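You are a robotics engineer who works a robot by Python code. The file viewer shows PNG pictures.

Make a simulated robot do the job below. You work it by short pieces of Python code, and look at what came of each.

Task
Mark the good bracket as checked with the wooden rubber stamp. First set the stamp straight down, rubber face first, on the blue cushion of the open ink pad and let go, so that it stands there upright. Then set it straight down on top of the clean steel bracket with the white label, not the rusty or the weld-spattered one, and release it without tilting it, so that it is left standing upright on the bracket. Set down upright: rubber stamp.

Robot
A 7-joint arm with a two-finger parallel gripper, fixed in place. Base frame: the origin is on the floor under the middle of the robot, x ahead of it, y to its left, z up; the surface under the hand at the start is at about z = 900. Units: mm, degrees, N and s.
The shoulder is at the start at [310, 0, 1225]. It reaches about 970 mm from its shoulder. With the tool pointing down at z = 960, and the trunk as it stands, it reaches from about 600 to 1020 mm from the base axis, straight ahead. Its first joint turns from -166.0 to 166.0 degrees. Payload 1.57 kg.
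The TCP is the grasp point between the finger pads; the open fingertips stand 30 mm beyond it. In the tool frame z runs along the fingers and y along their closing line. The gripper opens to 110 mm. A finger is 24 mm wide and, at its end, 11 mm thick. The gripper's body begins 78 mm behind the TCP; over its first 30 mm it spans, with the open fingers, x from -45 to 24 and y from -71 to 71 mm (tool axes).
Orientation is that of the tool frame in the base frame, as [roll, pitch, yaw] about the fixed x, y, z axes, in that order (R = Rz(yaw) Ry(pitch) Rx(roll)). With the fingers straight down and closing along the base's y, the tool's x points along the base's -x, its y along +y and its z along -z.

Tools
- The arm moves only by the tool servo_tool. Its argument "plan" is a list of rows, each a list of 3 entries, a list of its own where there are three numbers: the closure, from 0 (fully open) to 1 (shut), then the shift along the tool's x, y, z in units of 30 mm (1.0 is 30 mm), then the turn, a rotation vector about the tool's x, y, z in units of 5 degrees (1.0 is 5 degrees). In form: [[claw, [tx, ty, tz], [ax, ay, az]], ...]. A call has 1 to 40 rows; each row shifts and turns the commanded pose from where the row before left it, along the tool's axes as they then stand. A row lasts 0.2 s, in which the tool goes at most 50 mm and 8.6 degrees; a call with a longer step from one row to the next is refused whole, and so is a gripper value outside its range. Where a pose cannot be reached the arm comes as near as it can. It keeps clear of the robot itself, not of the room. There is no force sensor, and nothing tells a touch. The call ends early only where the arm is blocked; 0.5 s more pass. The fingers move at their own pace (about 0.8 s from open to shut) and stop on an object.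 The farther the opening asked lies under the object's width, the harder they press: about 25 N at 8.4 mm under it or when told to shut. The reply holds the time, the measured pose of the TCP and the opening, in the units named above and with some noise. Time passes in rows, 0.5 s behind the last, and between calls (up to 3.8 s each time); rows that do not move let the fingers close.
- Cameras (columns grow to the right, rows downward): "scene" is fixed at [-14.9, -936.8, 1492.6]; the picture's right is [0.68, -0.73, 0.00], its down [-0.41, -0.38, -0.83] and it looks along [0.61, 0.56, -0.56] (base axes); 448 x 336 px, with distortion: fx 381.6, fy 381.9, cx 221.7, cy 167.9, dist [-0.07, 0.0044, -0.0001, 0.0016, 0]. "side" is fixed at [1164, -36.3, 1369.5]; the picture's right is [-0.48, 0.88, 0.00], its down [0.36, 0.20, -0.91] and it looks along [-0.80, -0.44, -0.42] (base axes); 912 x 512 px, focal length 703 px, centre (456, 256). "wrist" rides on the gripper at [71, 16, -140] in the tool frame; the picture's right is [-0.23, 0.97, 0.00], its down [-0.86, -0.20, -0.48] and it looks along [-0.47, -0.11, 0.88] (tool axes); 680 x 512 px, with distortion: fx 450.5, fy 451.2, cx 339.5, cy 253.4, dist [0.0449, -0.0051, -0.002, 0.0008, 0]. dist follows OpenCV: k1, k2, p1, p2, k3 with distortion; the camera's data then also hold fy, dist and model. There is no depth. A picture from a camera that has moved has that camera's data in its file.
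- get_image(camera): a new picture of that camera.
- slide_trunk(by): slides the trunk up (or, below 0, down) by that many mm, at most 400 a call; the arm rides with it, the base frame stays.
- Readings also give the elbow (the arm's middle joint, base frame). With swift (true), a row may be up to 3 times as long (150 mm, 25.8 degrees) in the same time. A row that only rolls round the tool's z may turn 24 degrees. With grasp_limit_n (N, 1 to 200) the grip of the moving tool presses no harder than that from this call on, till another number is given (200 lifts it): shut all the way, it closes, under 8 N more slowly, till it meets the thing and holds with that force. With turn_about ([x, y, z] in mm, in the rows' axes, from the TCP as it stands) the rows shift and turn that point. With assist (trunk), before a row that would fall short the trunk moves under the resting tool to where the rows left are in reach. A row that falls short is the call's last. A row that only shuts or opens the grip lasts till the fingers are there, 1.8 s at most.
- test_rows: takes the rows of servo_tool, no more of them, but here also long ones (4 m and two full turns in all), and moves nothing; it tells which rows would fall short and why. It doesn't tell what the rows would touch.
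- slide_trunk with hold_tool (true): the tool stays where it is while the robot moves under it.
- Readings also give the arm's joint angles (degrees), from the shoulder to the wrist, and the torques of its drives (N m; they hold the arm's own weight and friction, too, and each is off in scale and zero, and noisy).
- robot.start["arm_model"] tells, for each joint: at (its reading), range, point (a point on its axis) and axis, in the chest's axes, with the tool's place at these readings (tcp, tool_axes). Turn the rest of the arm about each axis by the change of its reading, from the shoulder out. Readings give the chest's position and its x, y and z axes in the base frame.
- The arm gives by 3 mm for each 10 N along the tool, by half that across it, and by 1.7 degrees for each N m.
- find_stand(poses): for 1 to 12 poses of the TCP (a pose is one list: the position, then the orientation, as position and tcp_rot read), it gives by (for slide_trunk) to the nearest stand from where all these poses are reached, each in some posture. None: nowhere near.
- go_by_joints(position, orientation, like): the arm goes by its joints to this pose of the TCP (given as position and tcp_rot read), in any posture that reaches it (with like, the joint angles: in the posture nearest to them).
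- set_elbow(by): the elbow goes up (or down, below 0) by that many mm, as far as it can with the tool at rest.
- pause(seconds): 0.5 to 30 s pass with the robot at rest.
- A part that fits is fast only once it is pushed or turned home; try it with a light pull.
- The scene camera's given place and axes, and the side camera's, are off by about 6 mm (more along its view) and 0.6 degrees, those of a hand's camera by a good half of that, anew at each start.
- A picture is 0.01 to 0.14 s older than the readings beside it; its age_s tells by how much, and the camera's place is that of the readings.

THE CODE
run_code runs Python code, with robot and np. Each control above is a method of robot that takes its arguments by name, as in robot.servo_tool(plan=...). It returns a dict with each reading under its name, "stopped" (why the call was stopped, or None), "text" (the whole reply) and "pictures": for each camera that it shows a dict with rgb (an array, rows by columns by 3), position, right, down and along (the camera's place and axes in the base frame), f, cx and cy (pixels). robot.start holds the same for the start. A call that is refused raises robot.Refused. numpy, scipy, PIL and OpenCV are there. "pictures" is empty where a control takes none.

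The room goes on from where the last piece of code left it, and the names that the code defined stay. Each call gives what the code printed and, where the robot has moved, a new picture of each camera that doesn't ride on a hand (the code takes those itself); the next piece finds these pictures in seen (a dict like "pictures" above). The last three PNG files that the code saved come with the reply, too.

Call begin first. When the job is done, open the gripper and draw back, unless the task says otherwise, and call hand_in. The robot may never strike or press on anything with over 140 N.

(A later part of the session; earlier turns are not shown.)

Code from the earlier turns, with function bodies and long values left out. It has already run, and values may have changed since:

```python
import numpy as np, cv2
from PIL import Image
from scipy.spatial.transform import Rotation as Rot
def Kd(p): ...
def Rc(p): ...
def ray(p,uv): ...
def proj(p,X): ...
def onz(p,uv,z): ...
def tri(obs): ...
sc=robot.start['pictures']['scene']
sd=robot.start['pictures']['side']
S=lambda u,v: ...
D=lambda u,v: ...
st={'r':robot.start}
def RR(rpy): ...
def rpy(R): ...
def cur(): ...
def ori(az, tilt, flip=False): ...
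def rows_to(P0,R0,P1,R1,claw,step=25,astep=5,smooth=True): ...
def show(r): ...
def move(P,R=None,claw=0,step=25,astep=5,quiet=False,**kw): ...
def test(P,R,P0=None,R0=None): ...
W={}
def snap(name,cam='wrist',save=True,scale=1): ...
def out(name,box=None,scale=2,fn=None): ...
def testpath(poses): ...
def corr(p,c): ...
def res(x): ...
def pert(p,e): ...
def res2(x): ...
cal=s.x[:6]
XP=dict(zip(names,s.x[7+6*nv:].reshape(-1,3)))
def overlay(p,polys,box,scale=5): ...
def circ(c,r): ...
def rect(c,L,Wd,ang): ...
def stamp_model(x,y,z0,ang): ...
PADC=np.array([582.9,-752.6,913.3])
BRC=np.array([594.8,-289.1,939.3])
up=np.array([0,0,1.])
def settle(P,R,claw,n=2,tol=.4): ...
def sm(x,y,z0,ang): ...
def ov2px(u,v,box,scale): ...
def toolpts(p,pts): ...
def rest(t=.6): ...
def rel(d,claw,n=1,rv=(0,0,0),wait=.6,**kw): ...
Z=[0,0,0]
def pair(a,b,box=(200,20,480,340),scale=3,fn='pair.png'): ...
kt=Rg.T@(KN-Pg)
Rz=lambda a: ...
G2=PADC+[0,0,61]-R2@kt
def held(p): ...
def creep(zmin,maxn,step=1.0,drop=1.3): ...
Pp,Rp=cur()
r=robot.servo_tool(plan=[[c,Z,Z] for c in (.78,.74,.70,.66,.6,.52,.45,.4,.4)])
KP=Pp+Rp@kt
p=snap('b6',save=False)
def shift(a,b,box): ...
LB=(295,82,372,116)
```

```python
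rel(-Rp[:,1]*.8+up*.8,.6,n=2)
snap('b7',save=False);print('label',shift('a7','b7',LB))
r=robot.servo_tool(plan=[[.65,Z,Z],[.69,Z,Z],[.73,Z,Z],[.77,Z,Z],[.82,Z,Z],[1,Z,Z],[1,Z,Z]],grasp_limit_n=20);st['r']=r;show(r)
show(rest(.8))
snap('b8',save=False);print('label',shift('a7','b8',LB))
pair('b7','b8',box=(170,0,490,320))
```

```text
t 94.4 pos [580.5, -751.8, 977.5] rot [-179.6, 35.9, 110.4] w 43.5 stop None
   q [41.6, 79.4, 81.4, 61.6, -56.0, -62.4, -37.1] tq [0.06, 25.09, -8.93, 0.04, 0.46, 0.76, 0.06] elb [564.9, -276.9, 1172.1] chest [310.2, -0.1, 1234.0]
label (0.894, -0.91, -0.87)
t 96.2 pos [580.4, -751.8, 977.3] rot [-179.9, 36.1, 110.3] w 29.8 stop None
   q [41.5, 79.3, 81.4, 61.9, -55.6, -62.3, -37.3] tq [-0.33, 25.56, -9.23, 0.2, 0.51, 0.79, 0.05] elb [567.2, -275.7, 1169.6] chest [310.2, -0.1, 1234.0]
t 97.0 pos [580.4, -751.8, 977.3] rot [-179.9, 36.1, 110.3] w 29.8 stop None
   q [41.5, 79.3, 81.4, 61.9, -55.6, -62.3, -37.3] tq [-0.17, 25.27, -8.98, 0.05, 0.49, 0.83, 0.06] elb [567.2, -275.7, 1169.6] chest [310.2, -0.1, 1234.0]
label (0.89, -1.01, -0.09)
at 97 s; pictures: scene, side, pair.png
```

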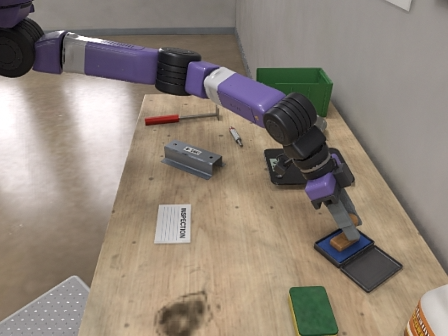

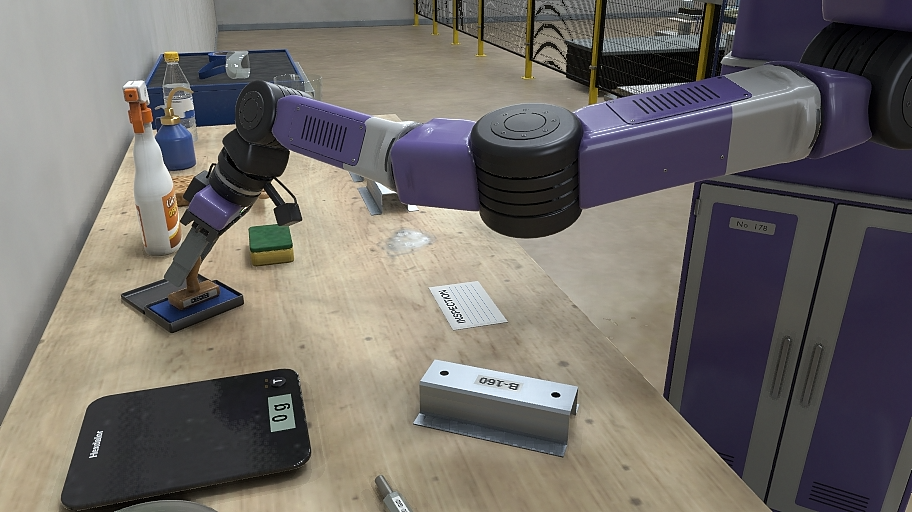

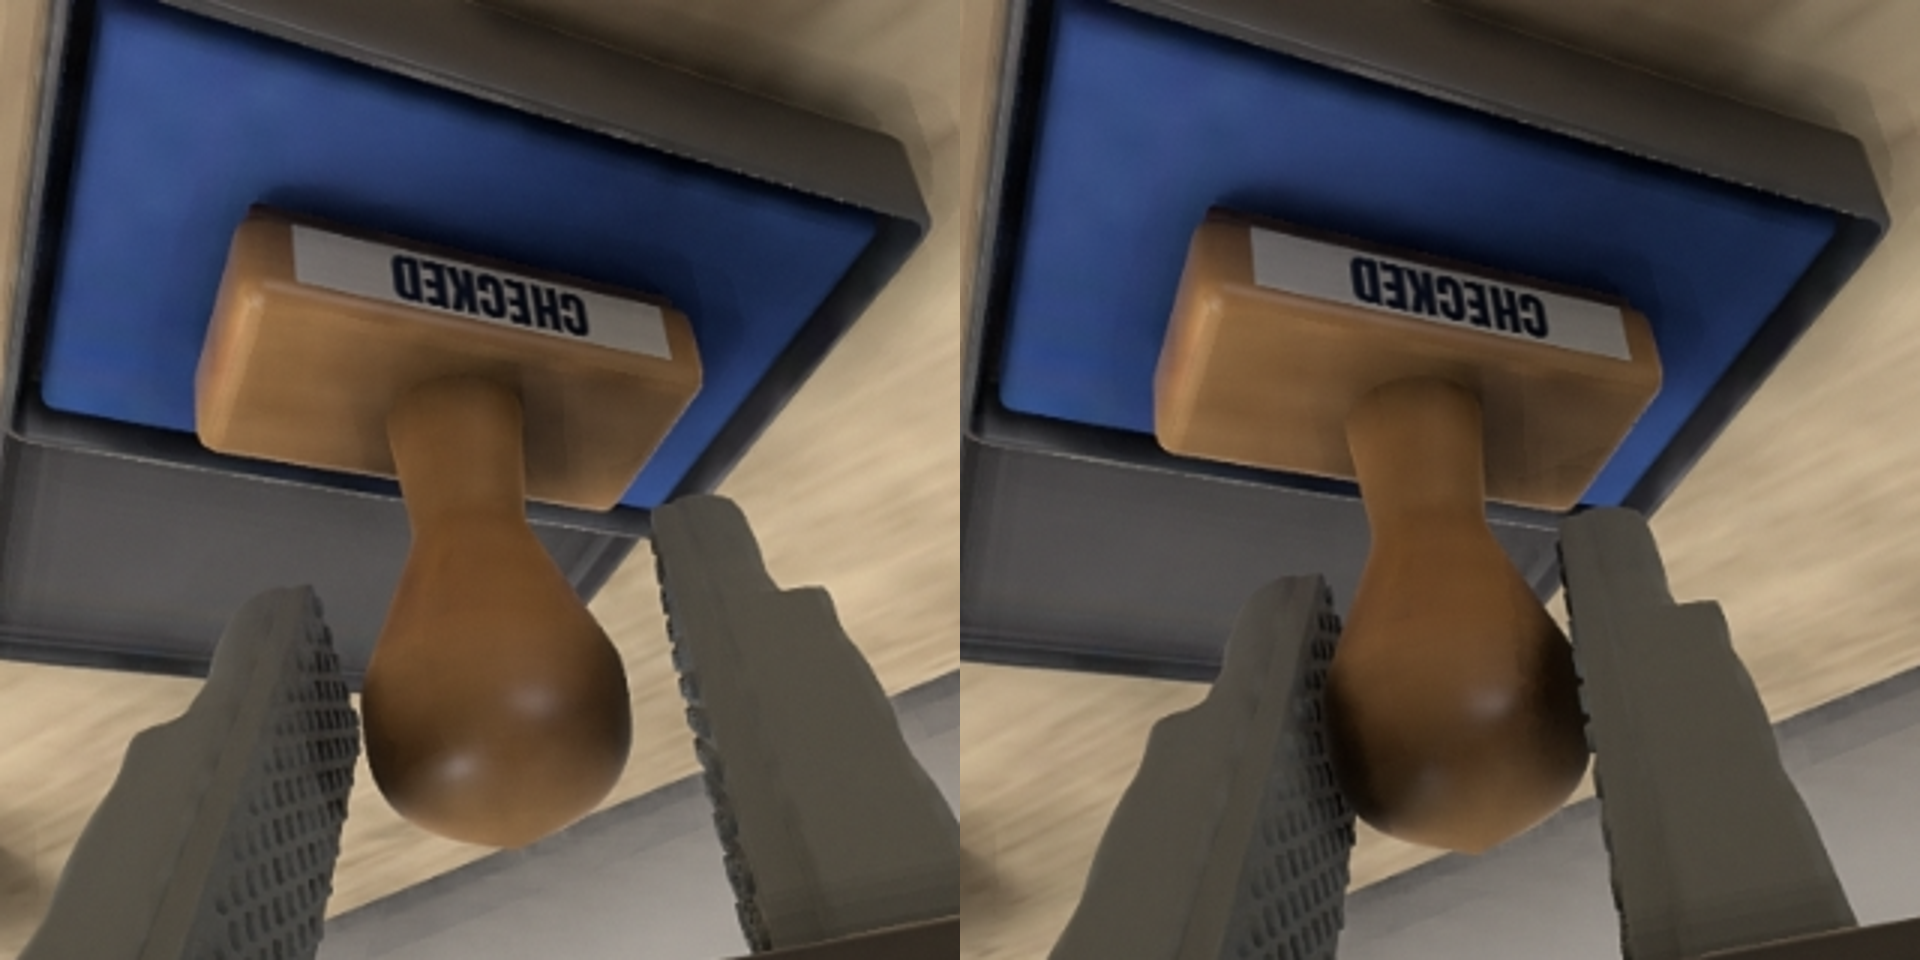

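```python
Pg2,Rg2=cur()
R3=Rz(-80.45+13.3)@Rg2; G3=BRC+[0,0,61]-R3@kt; print(G3)
rel((0,0,12),1,n=4,wait=0)
move(Pg2+up*95,Rg2,claw=1,step=15)
snap('c0',save=False);print('label',shift('b8','c0',LB))
testpath([((590,-520,1075),Rz(-30)@Rg2),(G3+up*65,R3),(G3,R3)])
move((590,-520,1075),Rz(-30)@Rg2,claw=1,step=20,astep=3)
move(G3+up*65,R3,claw=1,step=20,astep=3)
show(rest(.8))
print('err',cur()[0]-G3, np.degrees(Rot.from_matrix(cur()[1]@R3.T).as_rotvec()))
p=snap('c1',save=False);k=held(p);print('label',shift('b8','c1',LB))
def brov(p,box=(60,0,620,340),scale=2):
    k=held(p)
    Image.fromarray(overlay(corr(p,cal),[(rect(BRC,160,46,-80.45),(255,0,0)),(circ(XP['h1'],4.5),(255,0,0)),(circ(XP['h2'],4.5),(255,0,0)),(rect((k[0],k[1],BRC[2]),57,25,-80.45),(0,160,0))],box,scale)).save('ov.png')
brov(p)
```

```text
[ 595.73 -287.85 1003.9 ]
t 98.2 pos [581.2, -752.0, 989.3] rot [-179.9, 36.1, 110.3] w 29.8 stop None
   q [41.5, 80.1, 80.7, 62.1, -56.1, -63.4, -37.0] tq [0.22, 25.65, -9.1, -0.05, 0.5, 0.79, 0.07] elb [568.7, -280.7, 1176.2] chest [310.2, -0.1, 1234.0]
t 100.3 pos [579.9, -752.1, 1073.4] rot [180.0, 36.1, 110.2] w 29.8 stop None
   q [41.7, 86.2, 77.1, 62.9, -60.3, -69.6, -35.5] tq [0.07, 25.74, -9.09, -0.43, 0.54, 0.75, 0.01] elb [569.2, -280.2, 1217.4] chest [311.5, -0.2, 1236.0]
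label (0.624, -131.87, 9.08)
7 every row is in reach
t 104.5 pos [587.5, -520.0, 1073.3] rot [-179.7, 36.3, 80.7] w 29.8 stop None
   q [3.8, 79.0, 73.7, 108.1, -78.3, -72.8, -9.8] tq [0.12, 19.58, -11.01, -0.46, 0.16, 0.87, 0.05] elb [679.6, -60.8, 1165.0] chest [311.5, -1.1, 1226.4]
t 108.2 pos [596.0, -285.2, 1069.2] rot [-180.0, 36.2, 43.3] w 29.8 stop None
   q [-24.0, 71.2, 69.0, 118.7, -108.0, -90.5, 41.0] tq [0.19, 17.39, -8.92, -1.07, -0.38, 0.72, 0.04] elb [657.2, 113.4, 1117.1] chest [310.6, -0.1, 1228.2]
t 109.0 pos [596.0, -285.4, 1069.1] rot [-180.0, 36.2, 43.3] w 29.8 stop None
   q [-24.0, 71.2, 69.0, 118.7, -108.0, -90.4, 40.9] tq [-0.09, 17.03, -9.26, -0.71, -0.44, 0.76, 0.08] elb [658.9, 115.2, 1118.5] chest [310.6, -0.1, 1228.2]
err [ 0.27  2.45 65.2 ] [-0.13  0.02  0.21]
label (0.567, -22.41, 38.56)
at 109 s; pictures: scene, side, ov.png
```

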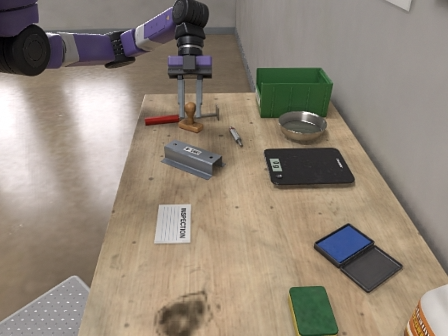

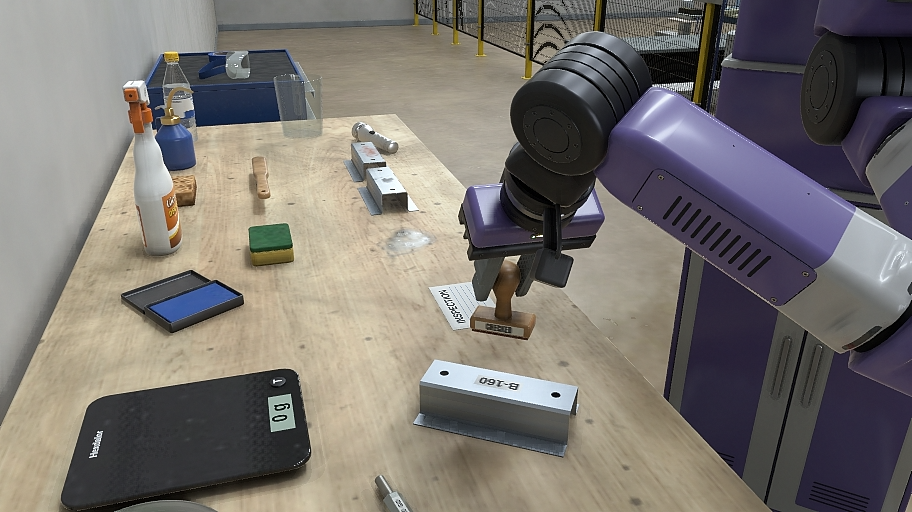

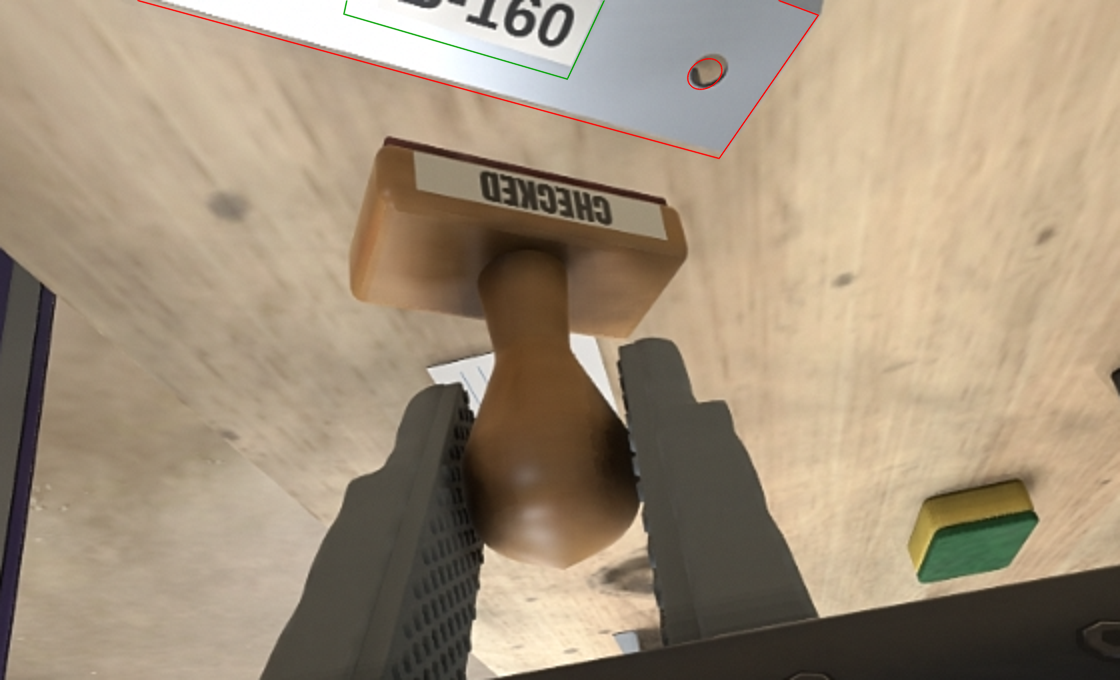

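```python
rel((-.3,-2,-5),1,n=2,wait=0)
dz=cur()[0][2]-G3[2]
rel((0,0,-(dz-11)),1,n=8,wait=.8)
print('err',cur()[0]-G3, np.degrees(Rot.from_matrix(cur()[1]@R3.T).as_rotvec()))
p=snap('c2',save=False)
LB=(322,94,345,107)
print('label',shift('b8','c2',LB),shift('b8','c1',LB),shift('b8','c0',LB))
brov(p,scale=3)
pair('b8','c2',box=(170,0,490,320))
```

```text
t 109.6 pos [594.8, -287.2, 1063.3] rot [-179.9, 36.2, 43.3] w 29.8 stop None
   q [-23.9, 70.7, 69.6, 118.8, -107.3, -90.2, 41.1] tq [-0.23, 16.85, -9.36, -0.35, -0.39, 0.84, 0.08] elb [658.1, 119.7, 1115.1] chest [310.6, -0.1, 1228.1]
t 112.5 pos [595.4, -286.7, 1014.9] rot [-180.0, 36.2, 43.3] w 29.8 stop None
   q [-25.9, 66.6, 74.7, 118.8, -102.3, -88.9, 44.6] tq [-0.29, 16.45, -9.23, 0.2, -0.48, 0.71, 0.04] elb [642.8, 123.0, 1084.5] chest [311.5, 0.4, 1226.4]
err [-0.33  1.15 11.  ] [-0.13  0.02  0.21]
label (0.985, -0.01, -0.07) (0.983, -0.01, -0.07) (0.994, -0.01, 0.01)
at 112 s; pictures: scene, side, ov.png, pair.png
```

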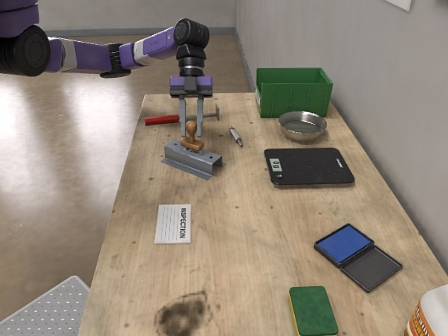

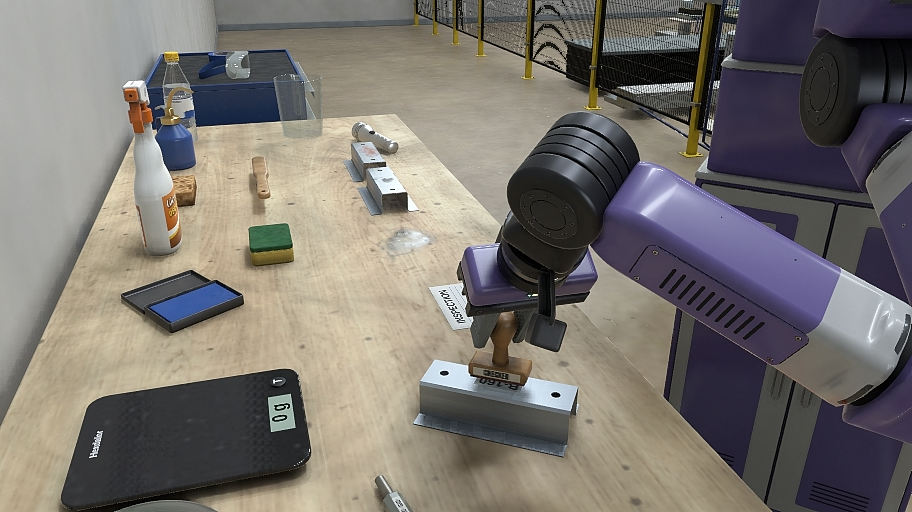

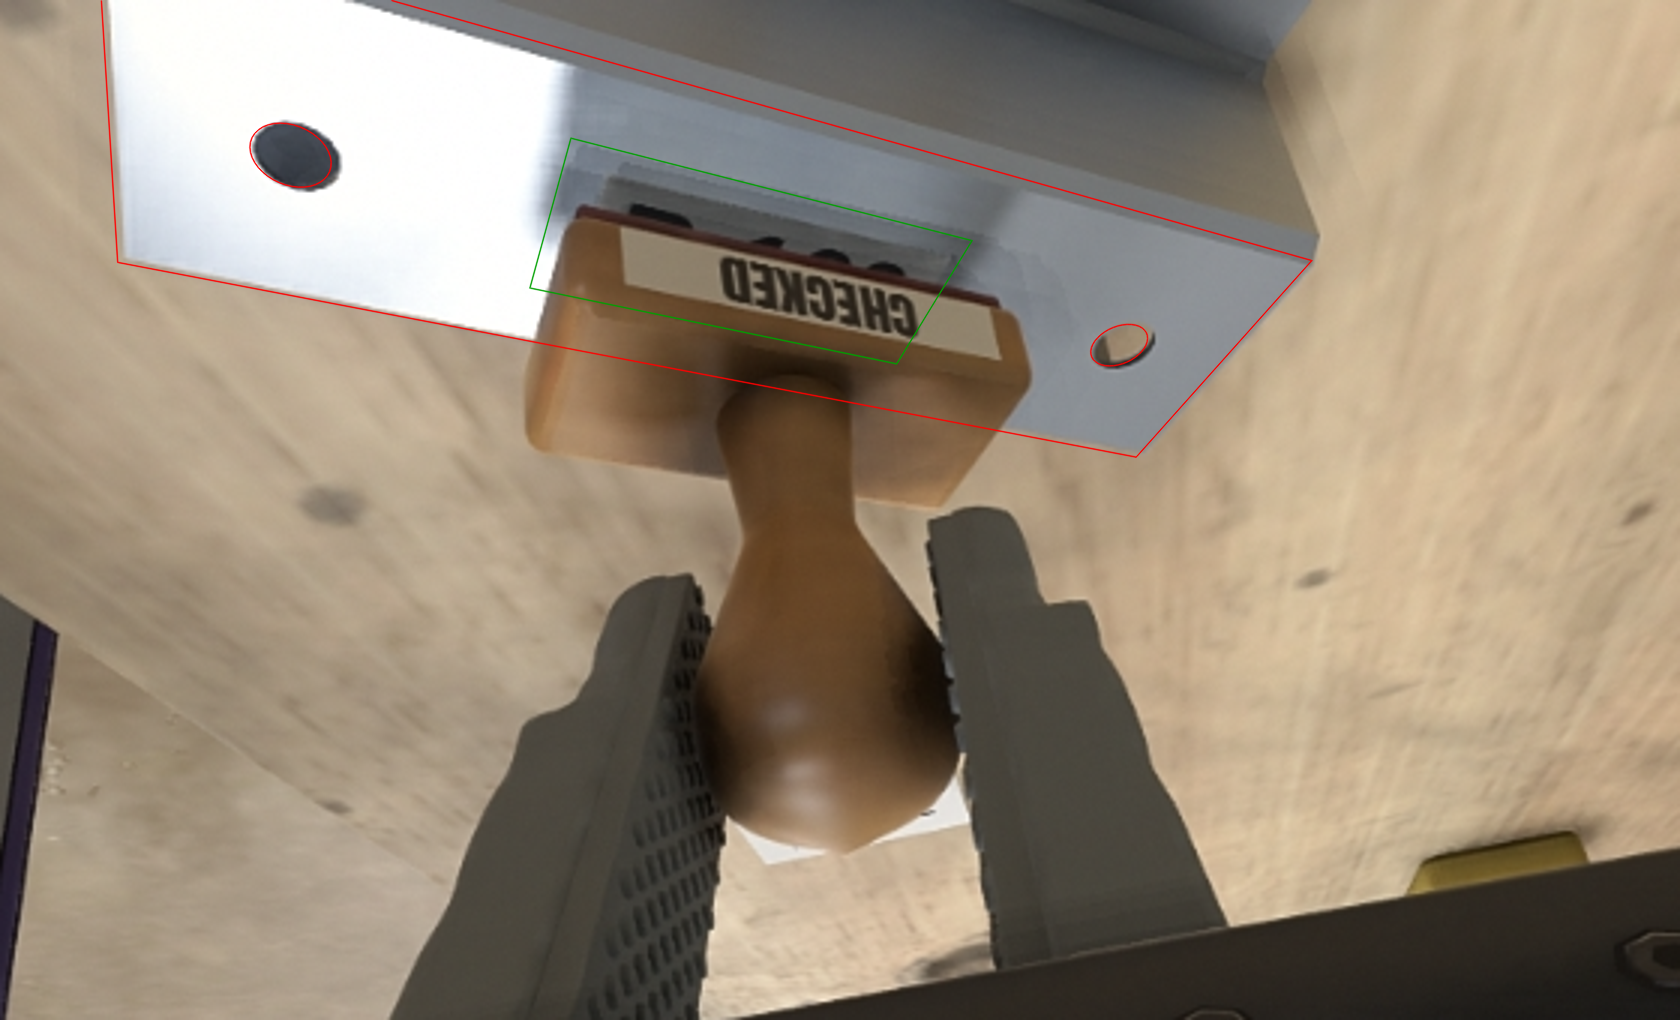

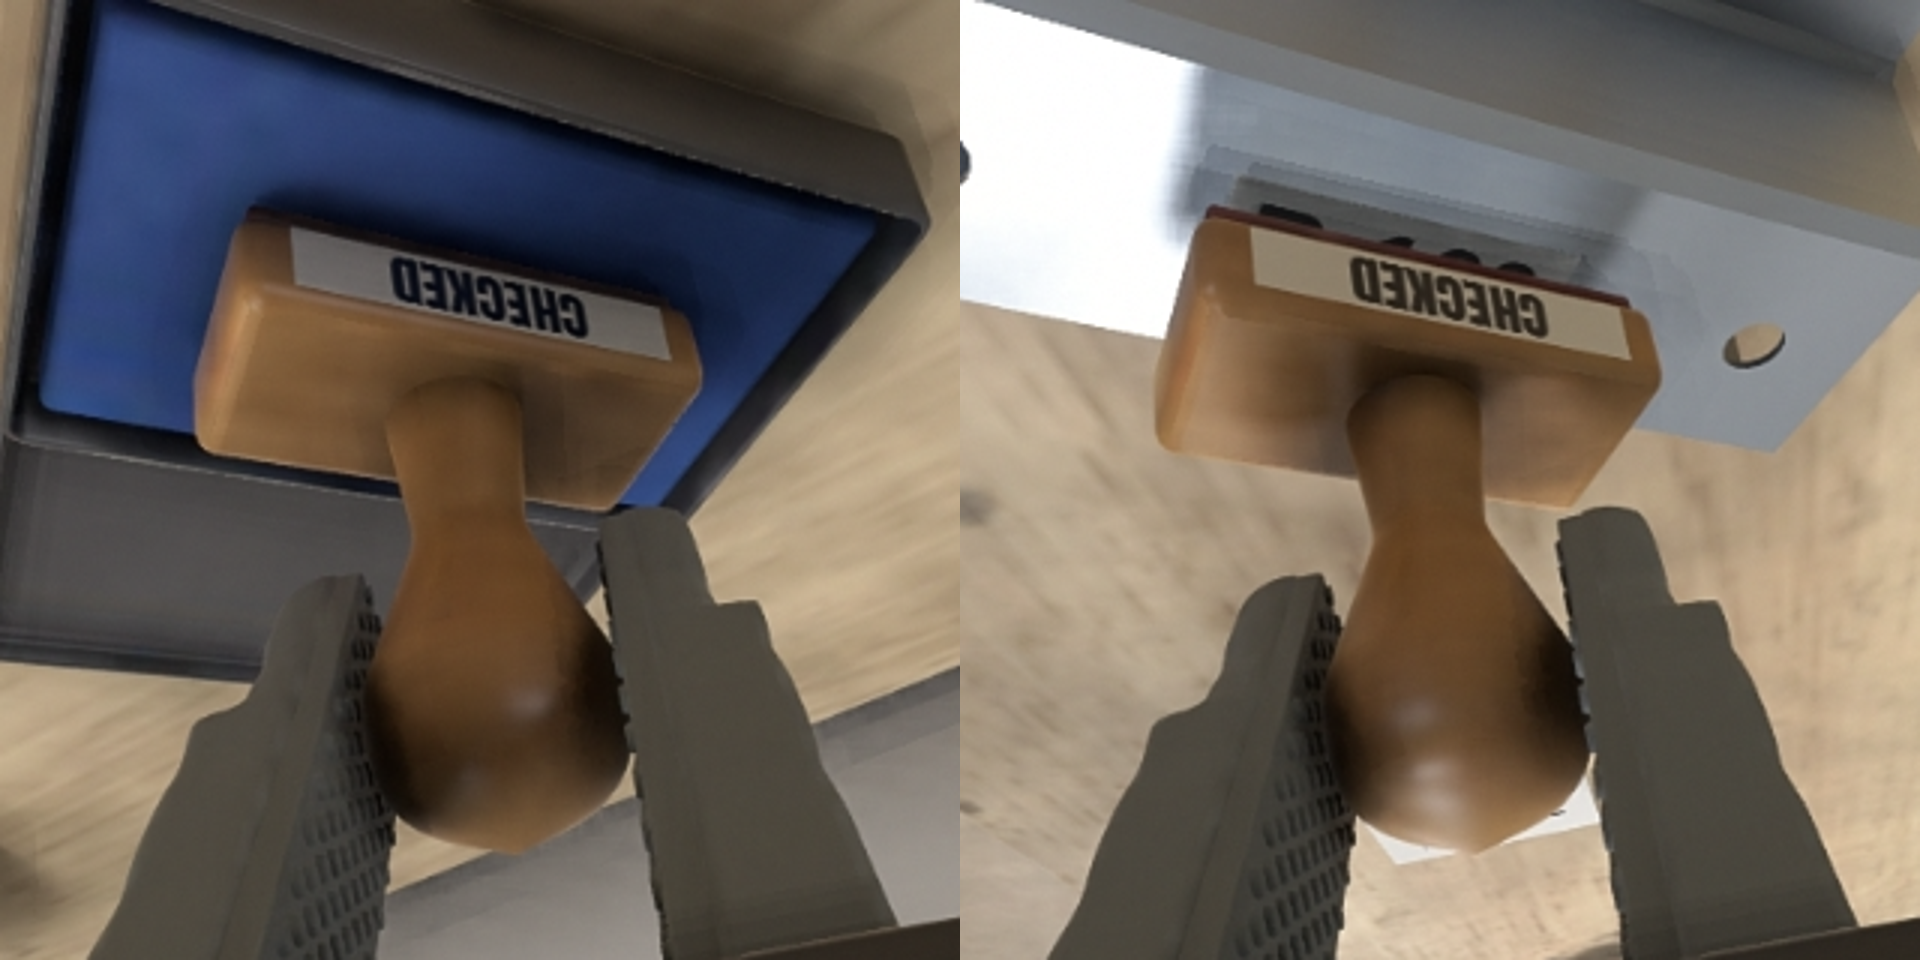

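```python
rel((0,0,-7),1,n=4,wait=.6)
base=np.mean([rest(.5)['joint torques'] for i in range(3)],0)
for i in range(9):
    P0,R0=cur()
    r=robot.servo_tool(plan=[[1,(R0.T@(-up*.9)/30).tolist(),Z]]);st['r']=r
    r2=rest(.5); r3=rest(.5)
    dq=(np.array(r3['joint torques'])+r2['joint torques'])/2-base
    print(i,r3['position'],r3['tcp_rot'],'dtq',dq.round(2),r['stopped'])
    if dq[5]<-.15 or r3['position'][2]<G3[2]-2.5: break
p=snap('c3',save=False);print('label',shift('b8','c3',LB));brov(p,scale=3)
```

```text
t 114.1 pos [596.7, -288.1, 1008.9] rot [-180.0, 36.2, 43.3] w 29.8 stop None
   q [-26.0, 66.0, 75.2, 118.7, -101.6, -88.7, 45.0] tq [-0.27, 16.65, -9.36, 0.28, -0.48, 0.71, 0.09] elb [644.4, 121.3, 1083.6] chest [311.5, 0.3, 1226.4]
0 [596.6, -288.7, 1008.6] [-180.0, 36.2, 43.3] dtq [-0.15  0.   -0.08 -0.01  0.    0.    0.02] None
1 [596.3, -289.0, 1005.9] [-180.0, 36.2, 43.3] dtq [-0.14  0.35  0.    0.08  0.    0.    0.01] None
2 [597.0, -290.2, 1004.3] [-180.0, 36.2, 43.3] dtq [-0.11  0.15 -0.1   0.14  0.    0.01  0.  ] None
3 [597.0, -290.2, 1004.3] [-180.0, 36.2, 43.3] dtq [-0.12 -0.05  0.11  0.04 -0.02 -0.01  0.01] None
4 [597.0, -290.2, 1004.3] [-180.0, 36.2, 43.3] dtq [-0.15 -0.03 -0.08  0.08  0.    0.01  0.01] None
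5 [595.5, -289.0, 1004.4] [-180.0, 36.2, 43.3] dtq [-0.06  0.16  0.06  0.05  0.01 -0.02  0.01] None
6 [595.8, -289.5, 1002.3] [-179.9, 36.2, 43.3] dtq [-0.14 -0.01  0.42  0.04  0.16 -0.16  0.02] None
label (0.989, -0.01, -0.07)
at 126 s; pictures: scene, side, ov.png
```

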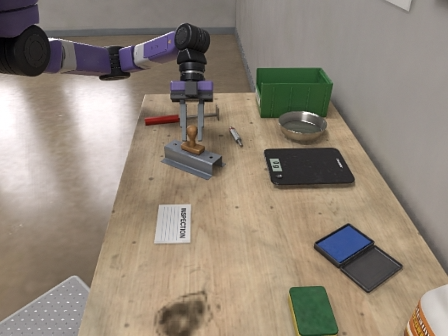

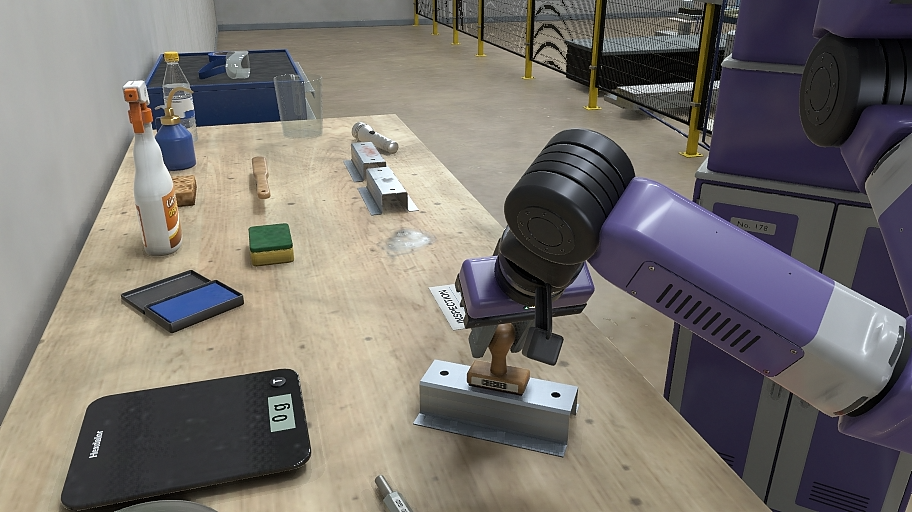

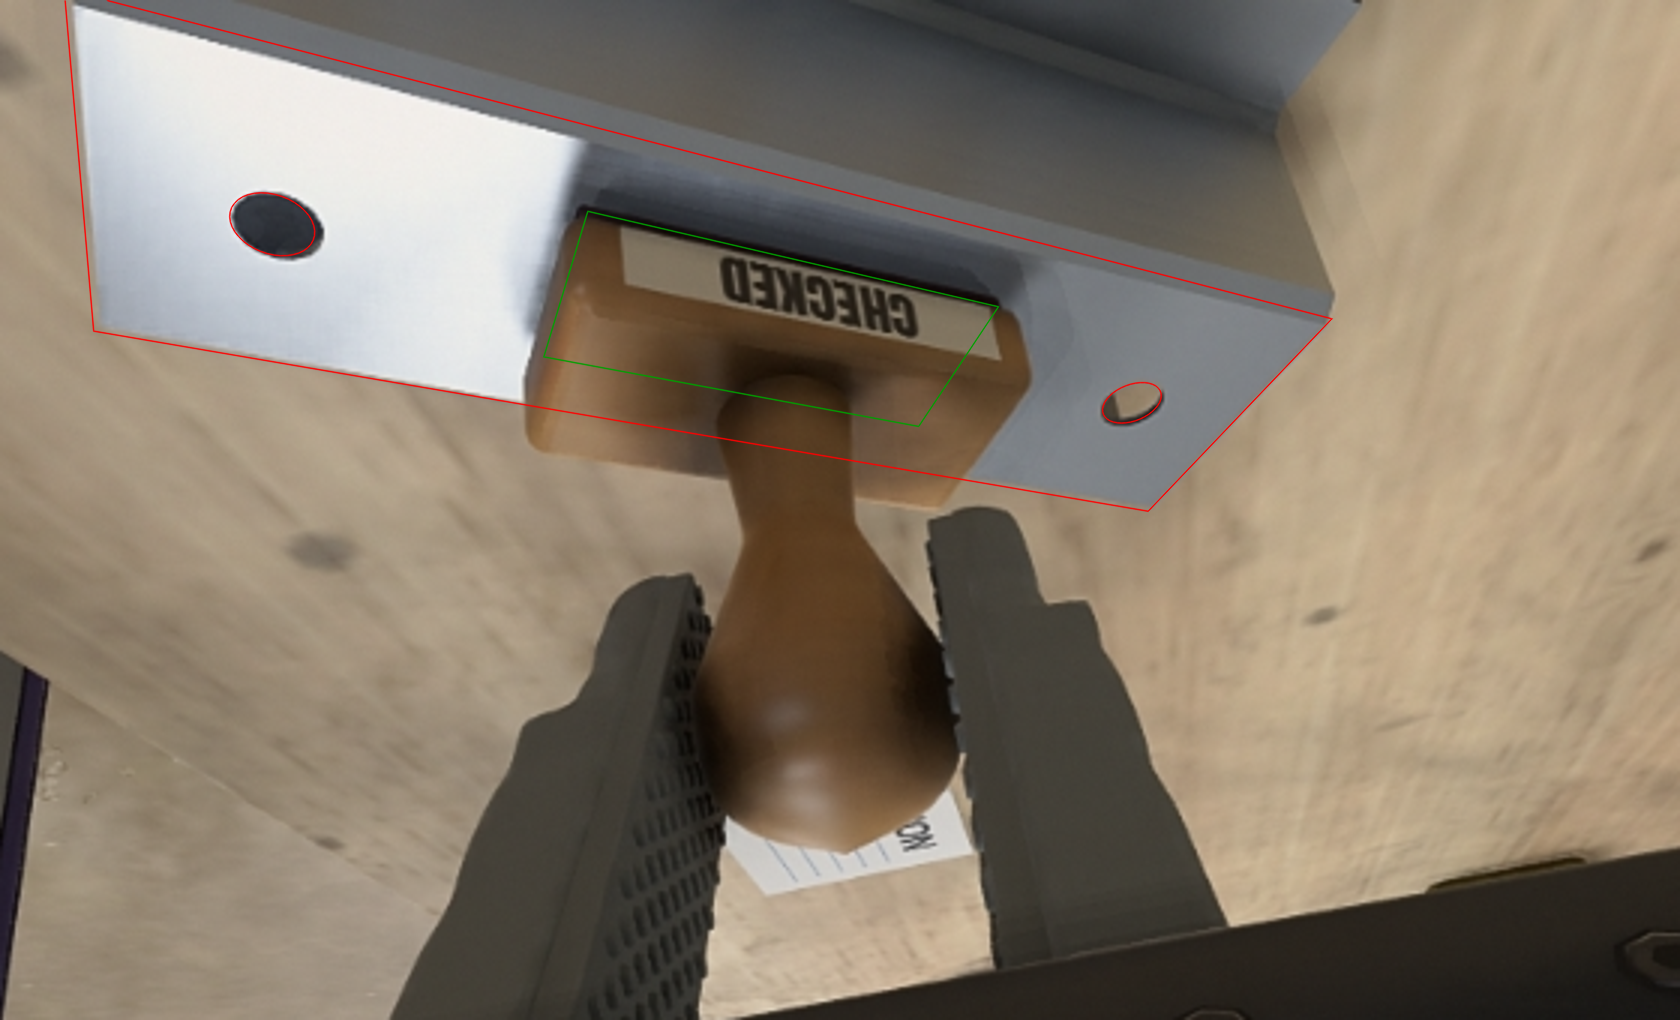

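```python
Pb,Rb=cur()
r=robot.servo_tool(plan=[[c,Z,Z] for c in (.78,.74,.70,.66,.6,.52,.42,.3,.2,.1,0,0)]);st['r']=r;show(r)
show(rest(1))
snap('c4',save=False);sh=shift('c3','c4',LB);print('label',sh)
pair('c3','c4',box=(170,0,490,320))
if sh[0]>.9 and abs(sh[1])<5 and abs(sh[2])<5:
    rel(-Rb[:,2]*80,0,n=8,wait=1)
    p=snap('c5',scale=2)
```

```text
t 129.8 pos [595.9, -289.3, 1002.4] rot [-179.6, 36.0, 43.4] w 110.1 stop None
   q [-26.0, 65.5, 75.7, 118.4, -100.9, -88.9, 45.2] tq [-0.25, 15.87, -9.09, 0.52, -0.45, 0.68, 0.05] elb [643.1, 119.3, 1078.3] chest [311.5, 0.4, 1226.4]
t 130.8 pos [595.9, -289.3, 1002.4] rot [-179.6, 36.0, 43.4] w 110.1 stop None
   q [-26.0, 65.5, 75.7, 118.4, -100.9, -88.9, 45.2] tq [-0.11, 16.46, -9.08, 0.45, -0.42, 0.68, 0.06] elb [643.1, 119.3, 1078.3] chest [311.5, 0.4, 1226.4]
label (0.893, 0.53, 0.06)
at 131 s; pictures: scene, side, pair.png
```

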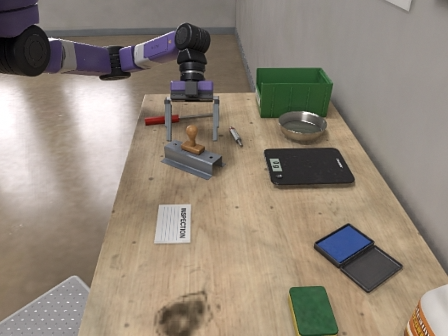

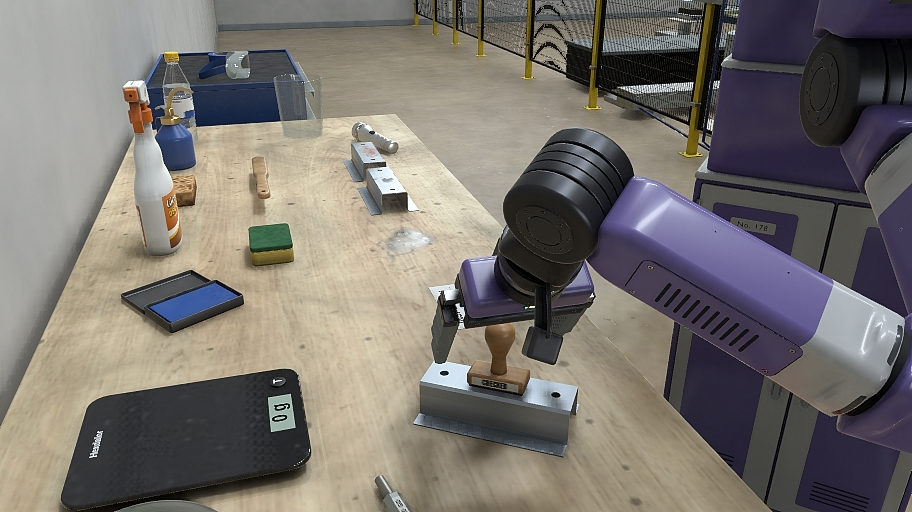

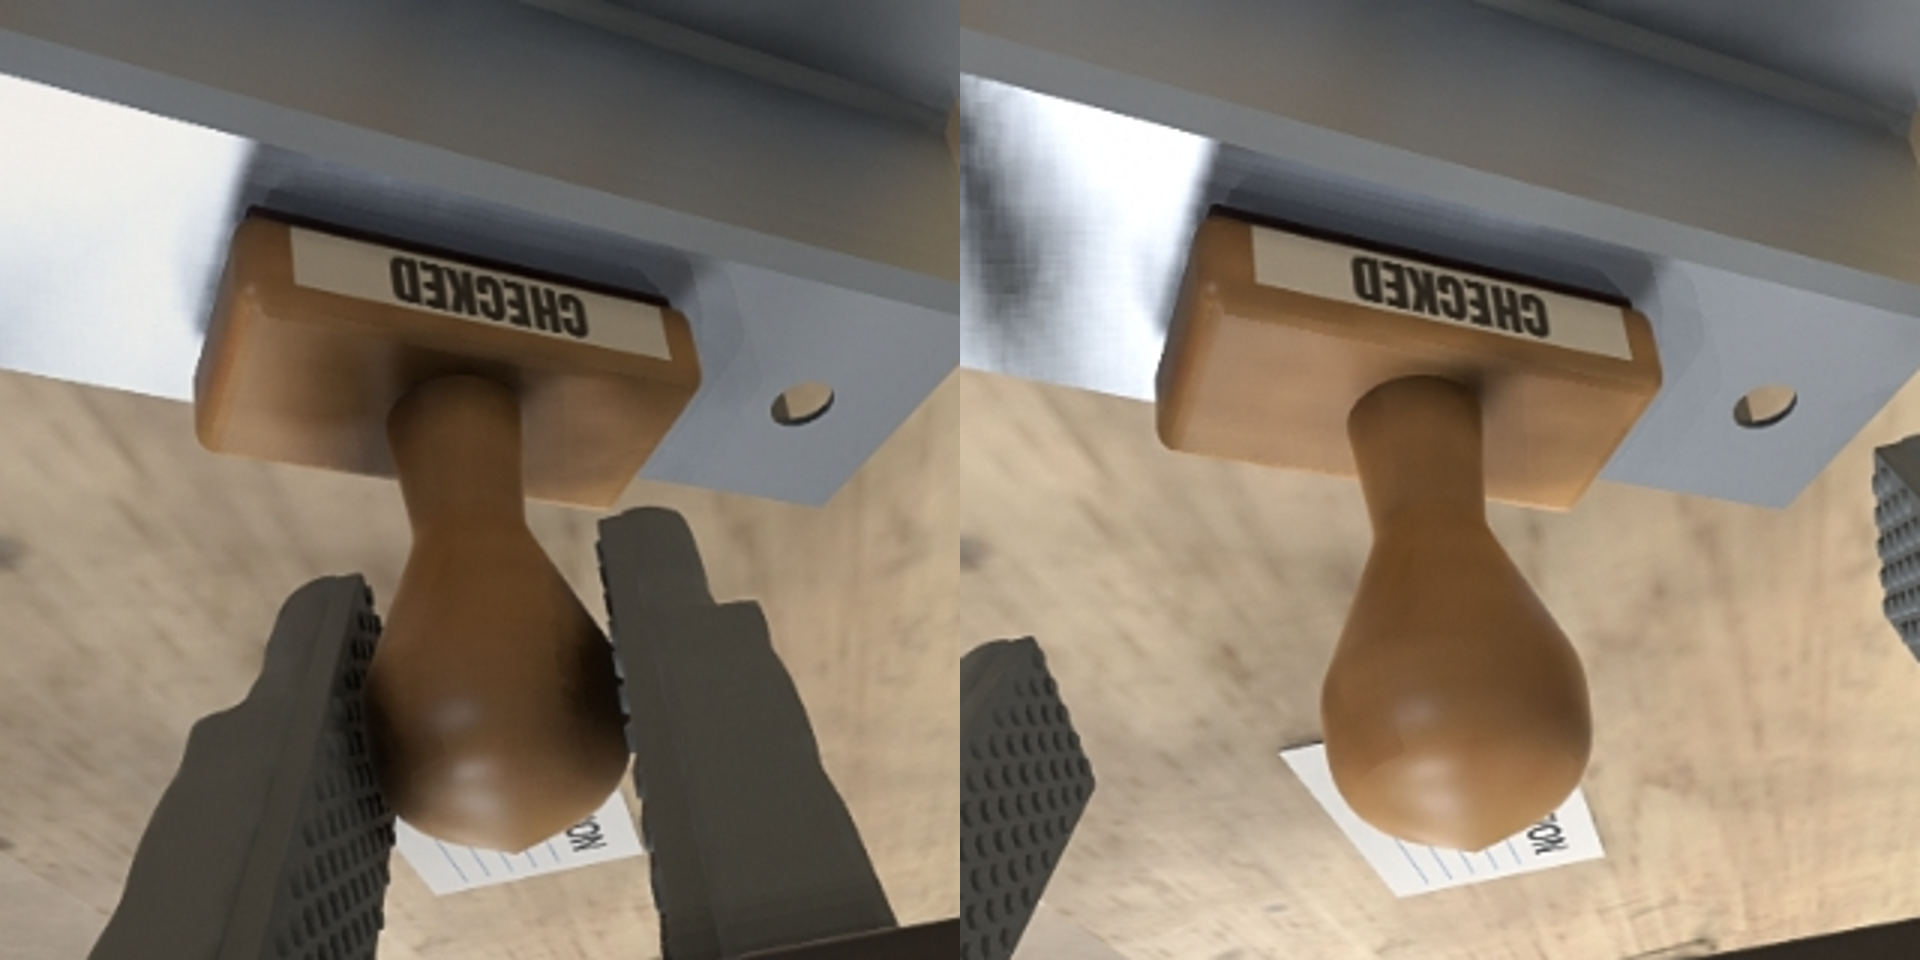

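```python
rel(-Rb[:,2]*80,0,n=8,wait=.6)
p=snap('c5',scale=2)
P0,R0=cur()
testpath([(P0+up*130,R0)])
move(P0+up*130,R0,claw=0,step=20)
show(rest(3))
a=robot.get_image(camera='side')['pictures']['side']['rgb'];a2=robot.get_image(camera='scene')['pictures']['scene']['rgb']
Image.fromarray(a).crop((390,290,610,480)).resize((1100,950),Image.BICUBIC).save('fin.png')
d1=np.clip(np.abs(a.astype(int)-sd['rgb'])*3,0,255).astype(np.uint8)
d2=cv2.resize(np.clip(np.abs(a2.astype(int)-sc['rgb'])*3,0,255).astype(np.uint8),(683,512))
Image.fromarray(np.hstack([d1,d2])).save('d1.png')
```

```text
t 133.4 pos [629.5, -256.8, 1067.5] rot [-179.5, 36.0, 43.5] w 110.1 stop None
   q [-27.2, 71.4, 68.4, 114.5, -109.7, -93.9, 47.1] tq [-0.18, 17.13, -9.2, -0.65, -0.46, 0.7, 0.06] elb [652.2, 136.4, 1118.0] chest [311.0, -0.8, 1227.1]
2 every row is in reach
t 135.8 pos [628.8, -255.0, 1197.8] rot [-179.5, 36.0, 43.6] w 110.1 stop None
   q [-23.2, 84.7, 57.3, 108.6, -123.3, -97.4, 41.2] tq [0.64, 18.45, -8.88, -2.86, -0.37, 0.79, 0.11] elb [671.1, 120.6, 1208.1] chest [310.3, -0.7, 1224.0]
t 138.8 pos [628.9, -255.5, 1197.8] rot [-179.5, 36.0, 43.5] w 110.1 stop None
   q [-23.2, 84.7, 57.3, 108.6, -123.3, -97.4, 41.2] tq [-0.26, 18.44, -8.87, -2.41, -0.4, 0.72, 0.05] elb [671.1, 120.6, 1208.1] chest [310.3, -0.7, 1224.0]
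at 139 s; pictures: scene, side, c5.png, fin.png, d1.png
```

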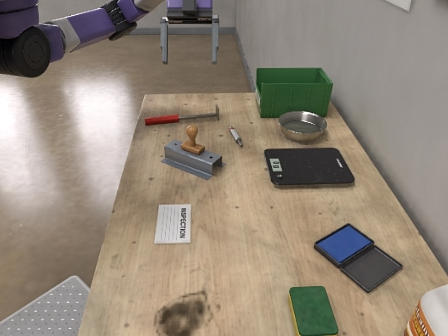

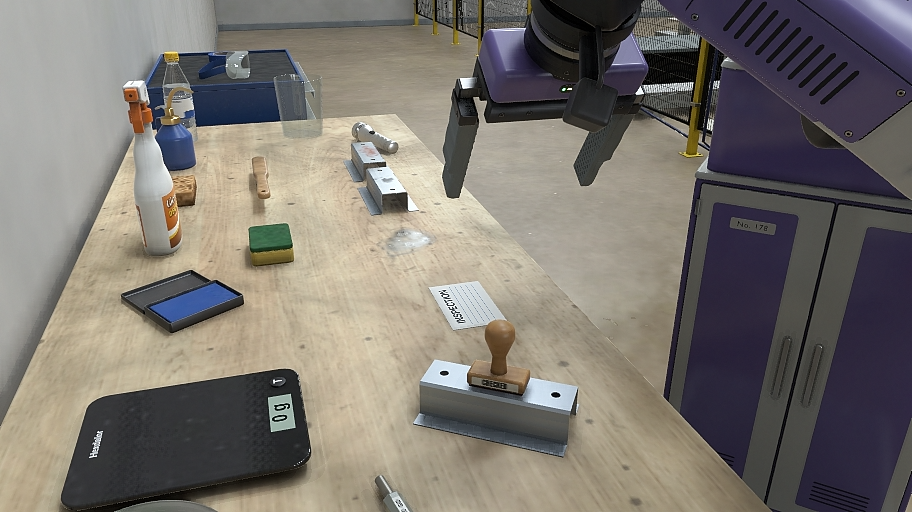

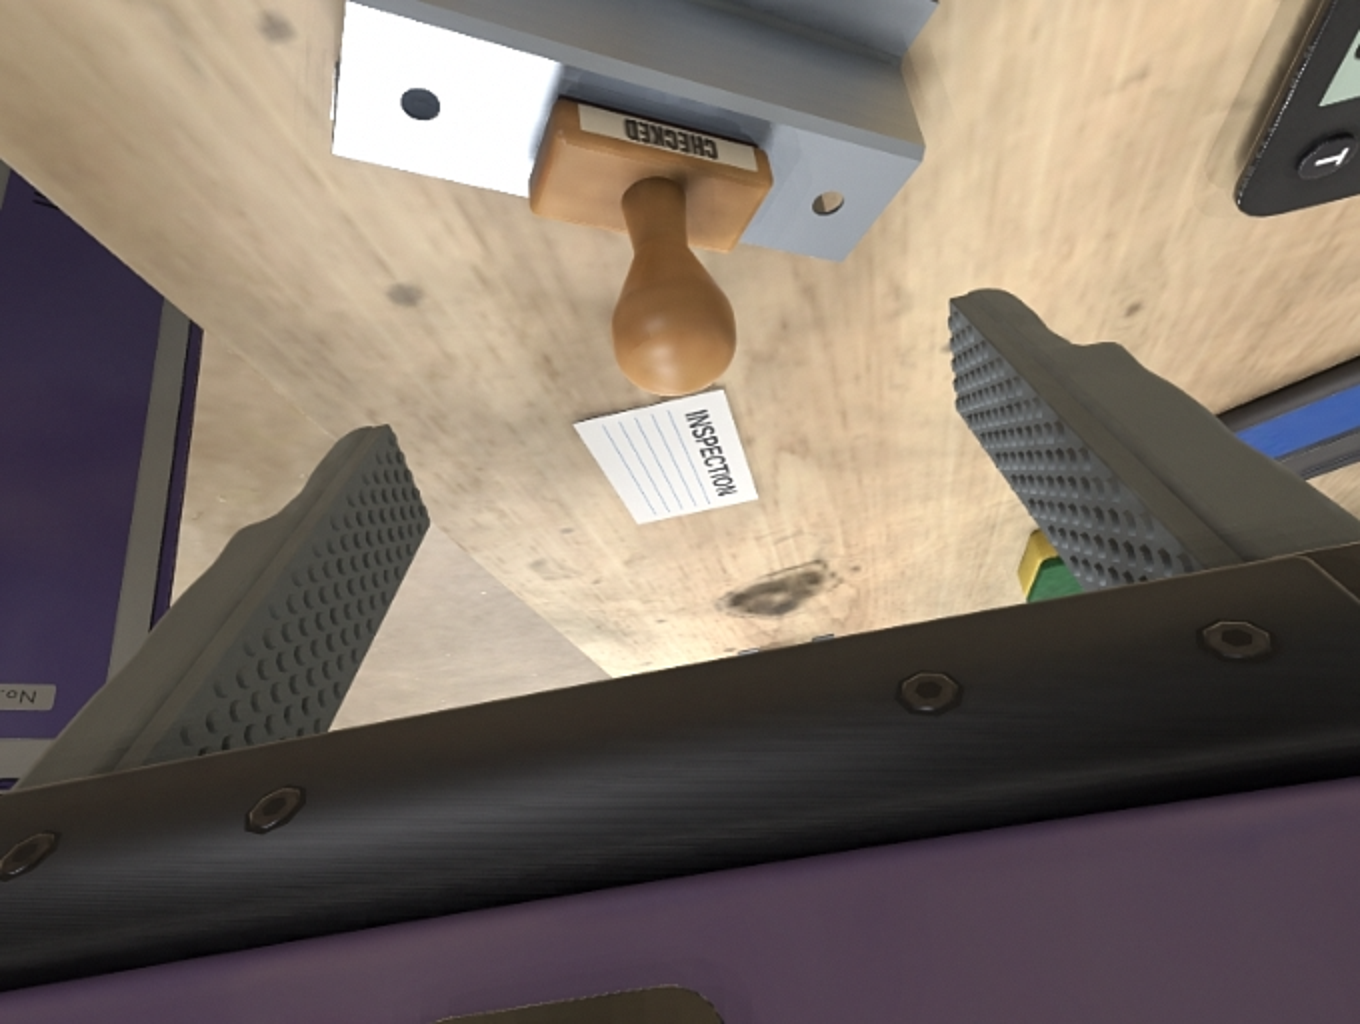

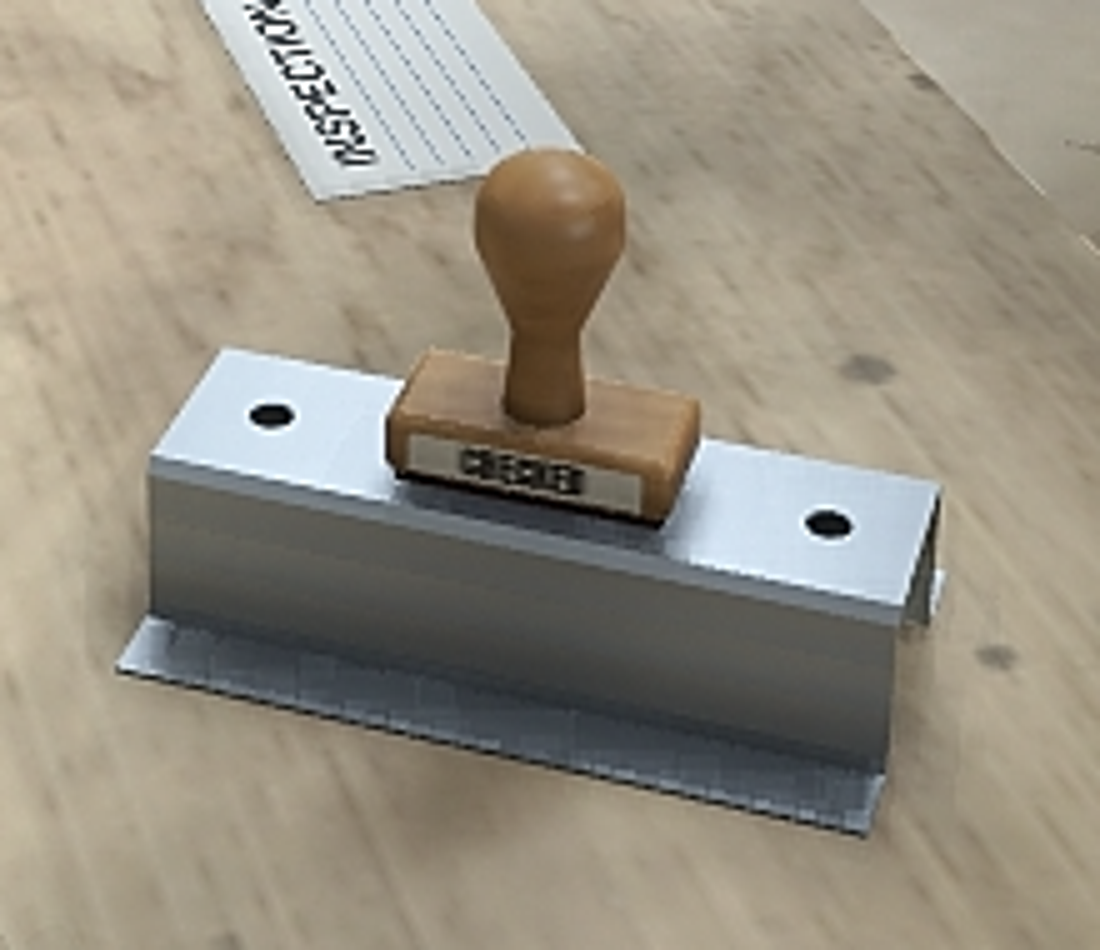

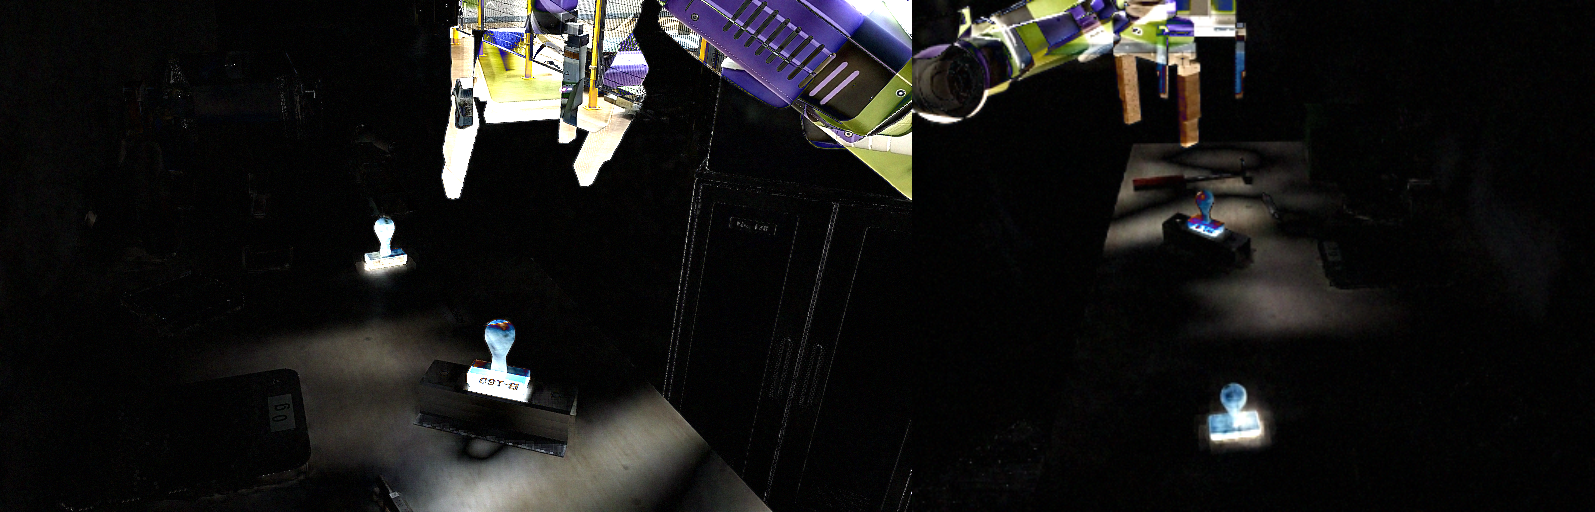

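Request:
hand_in()

```text
Handed in.
```

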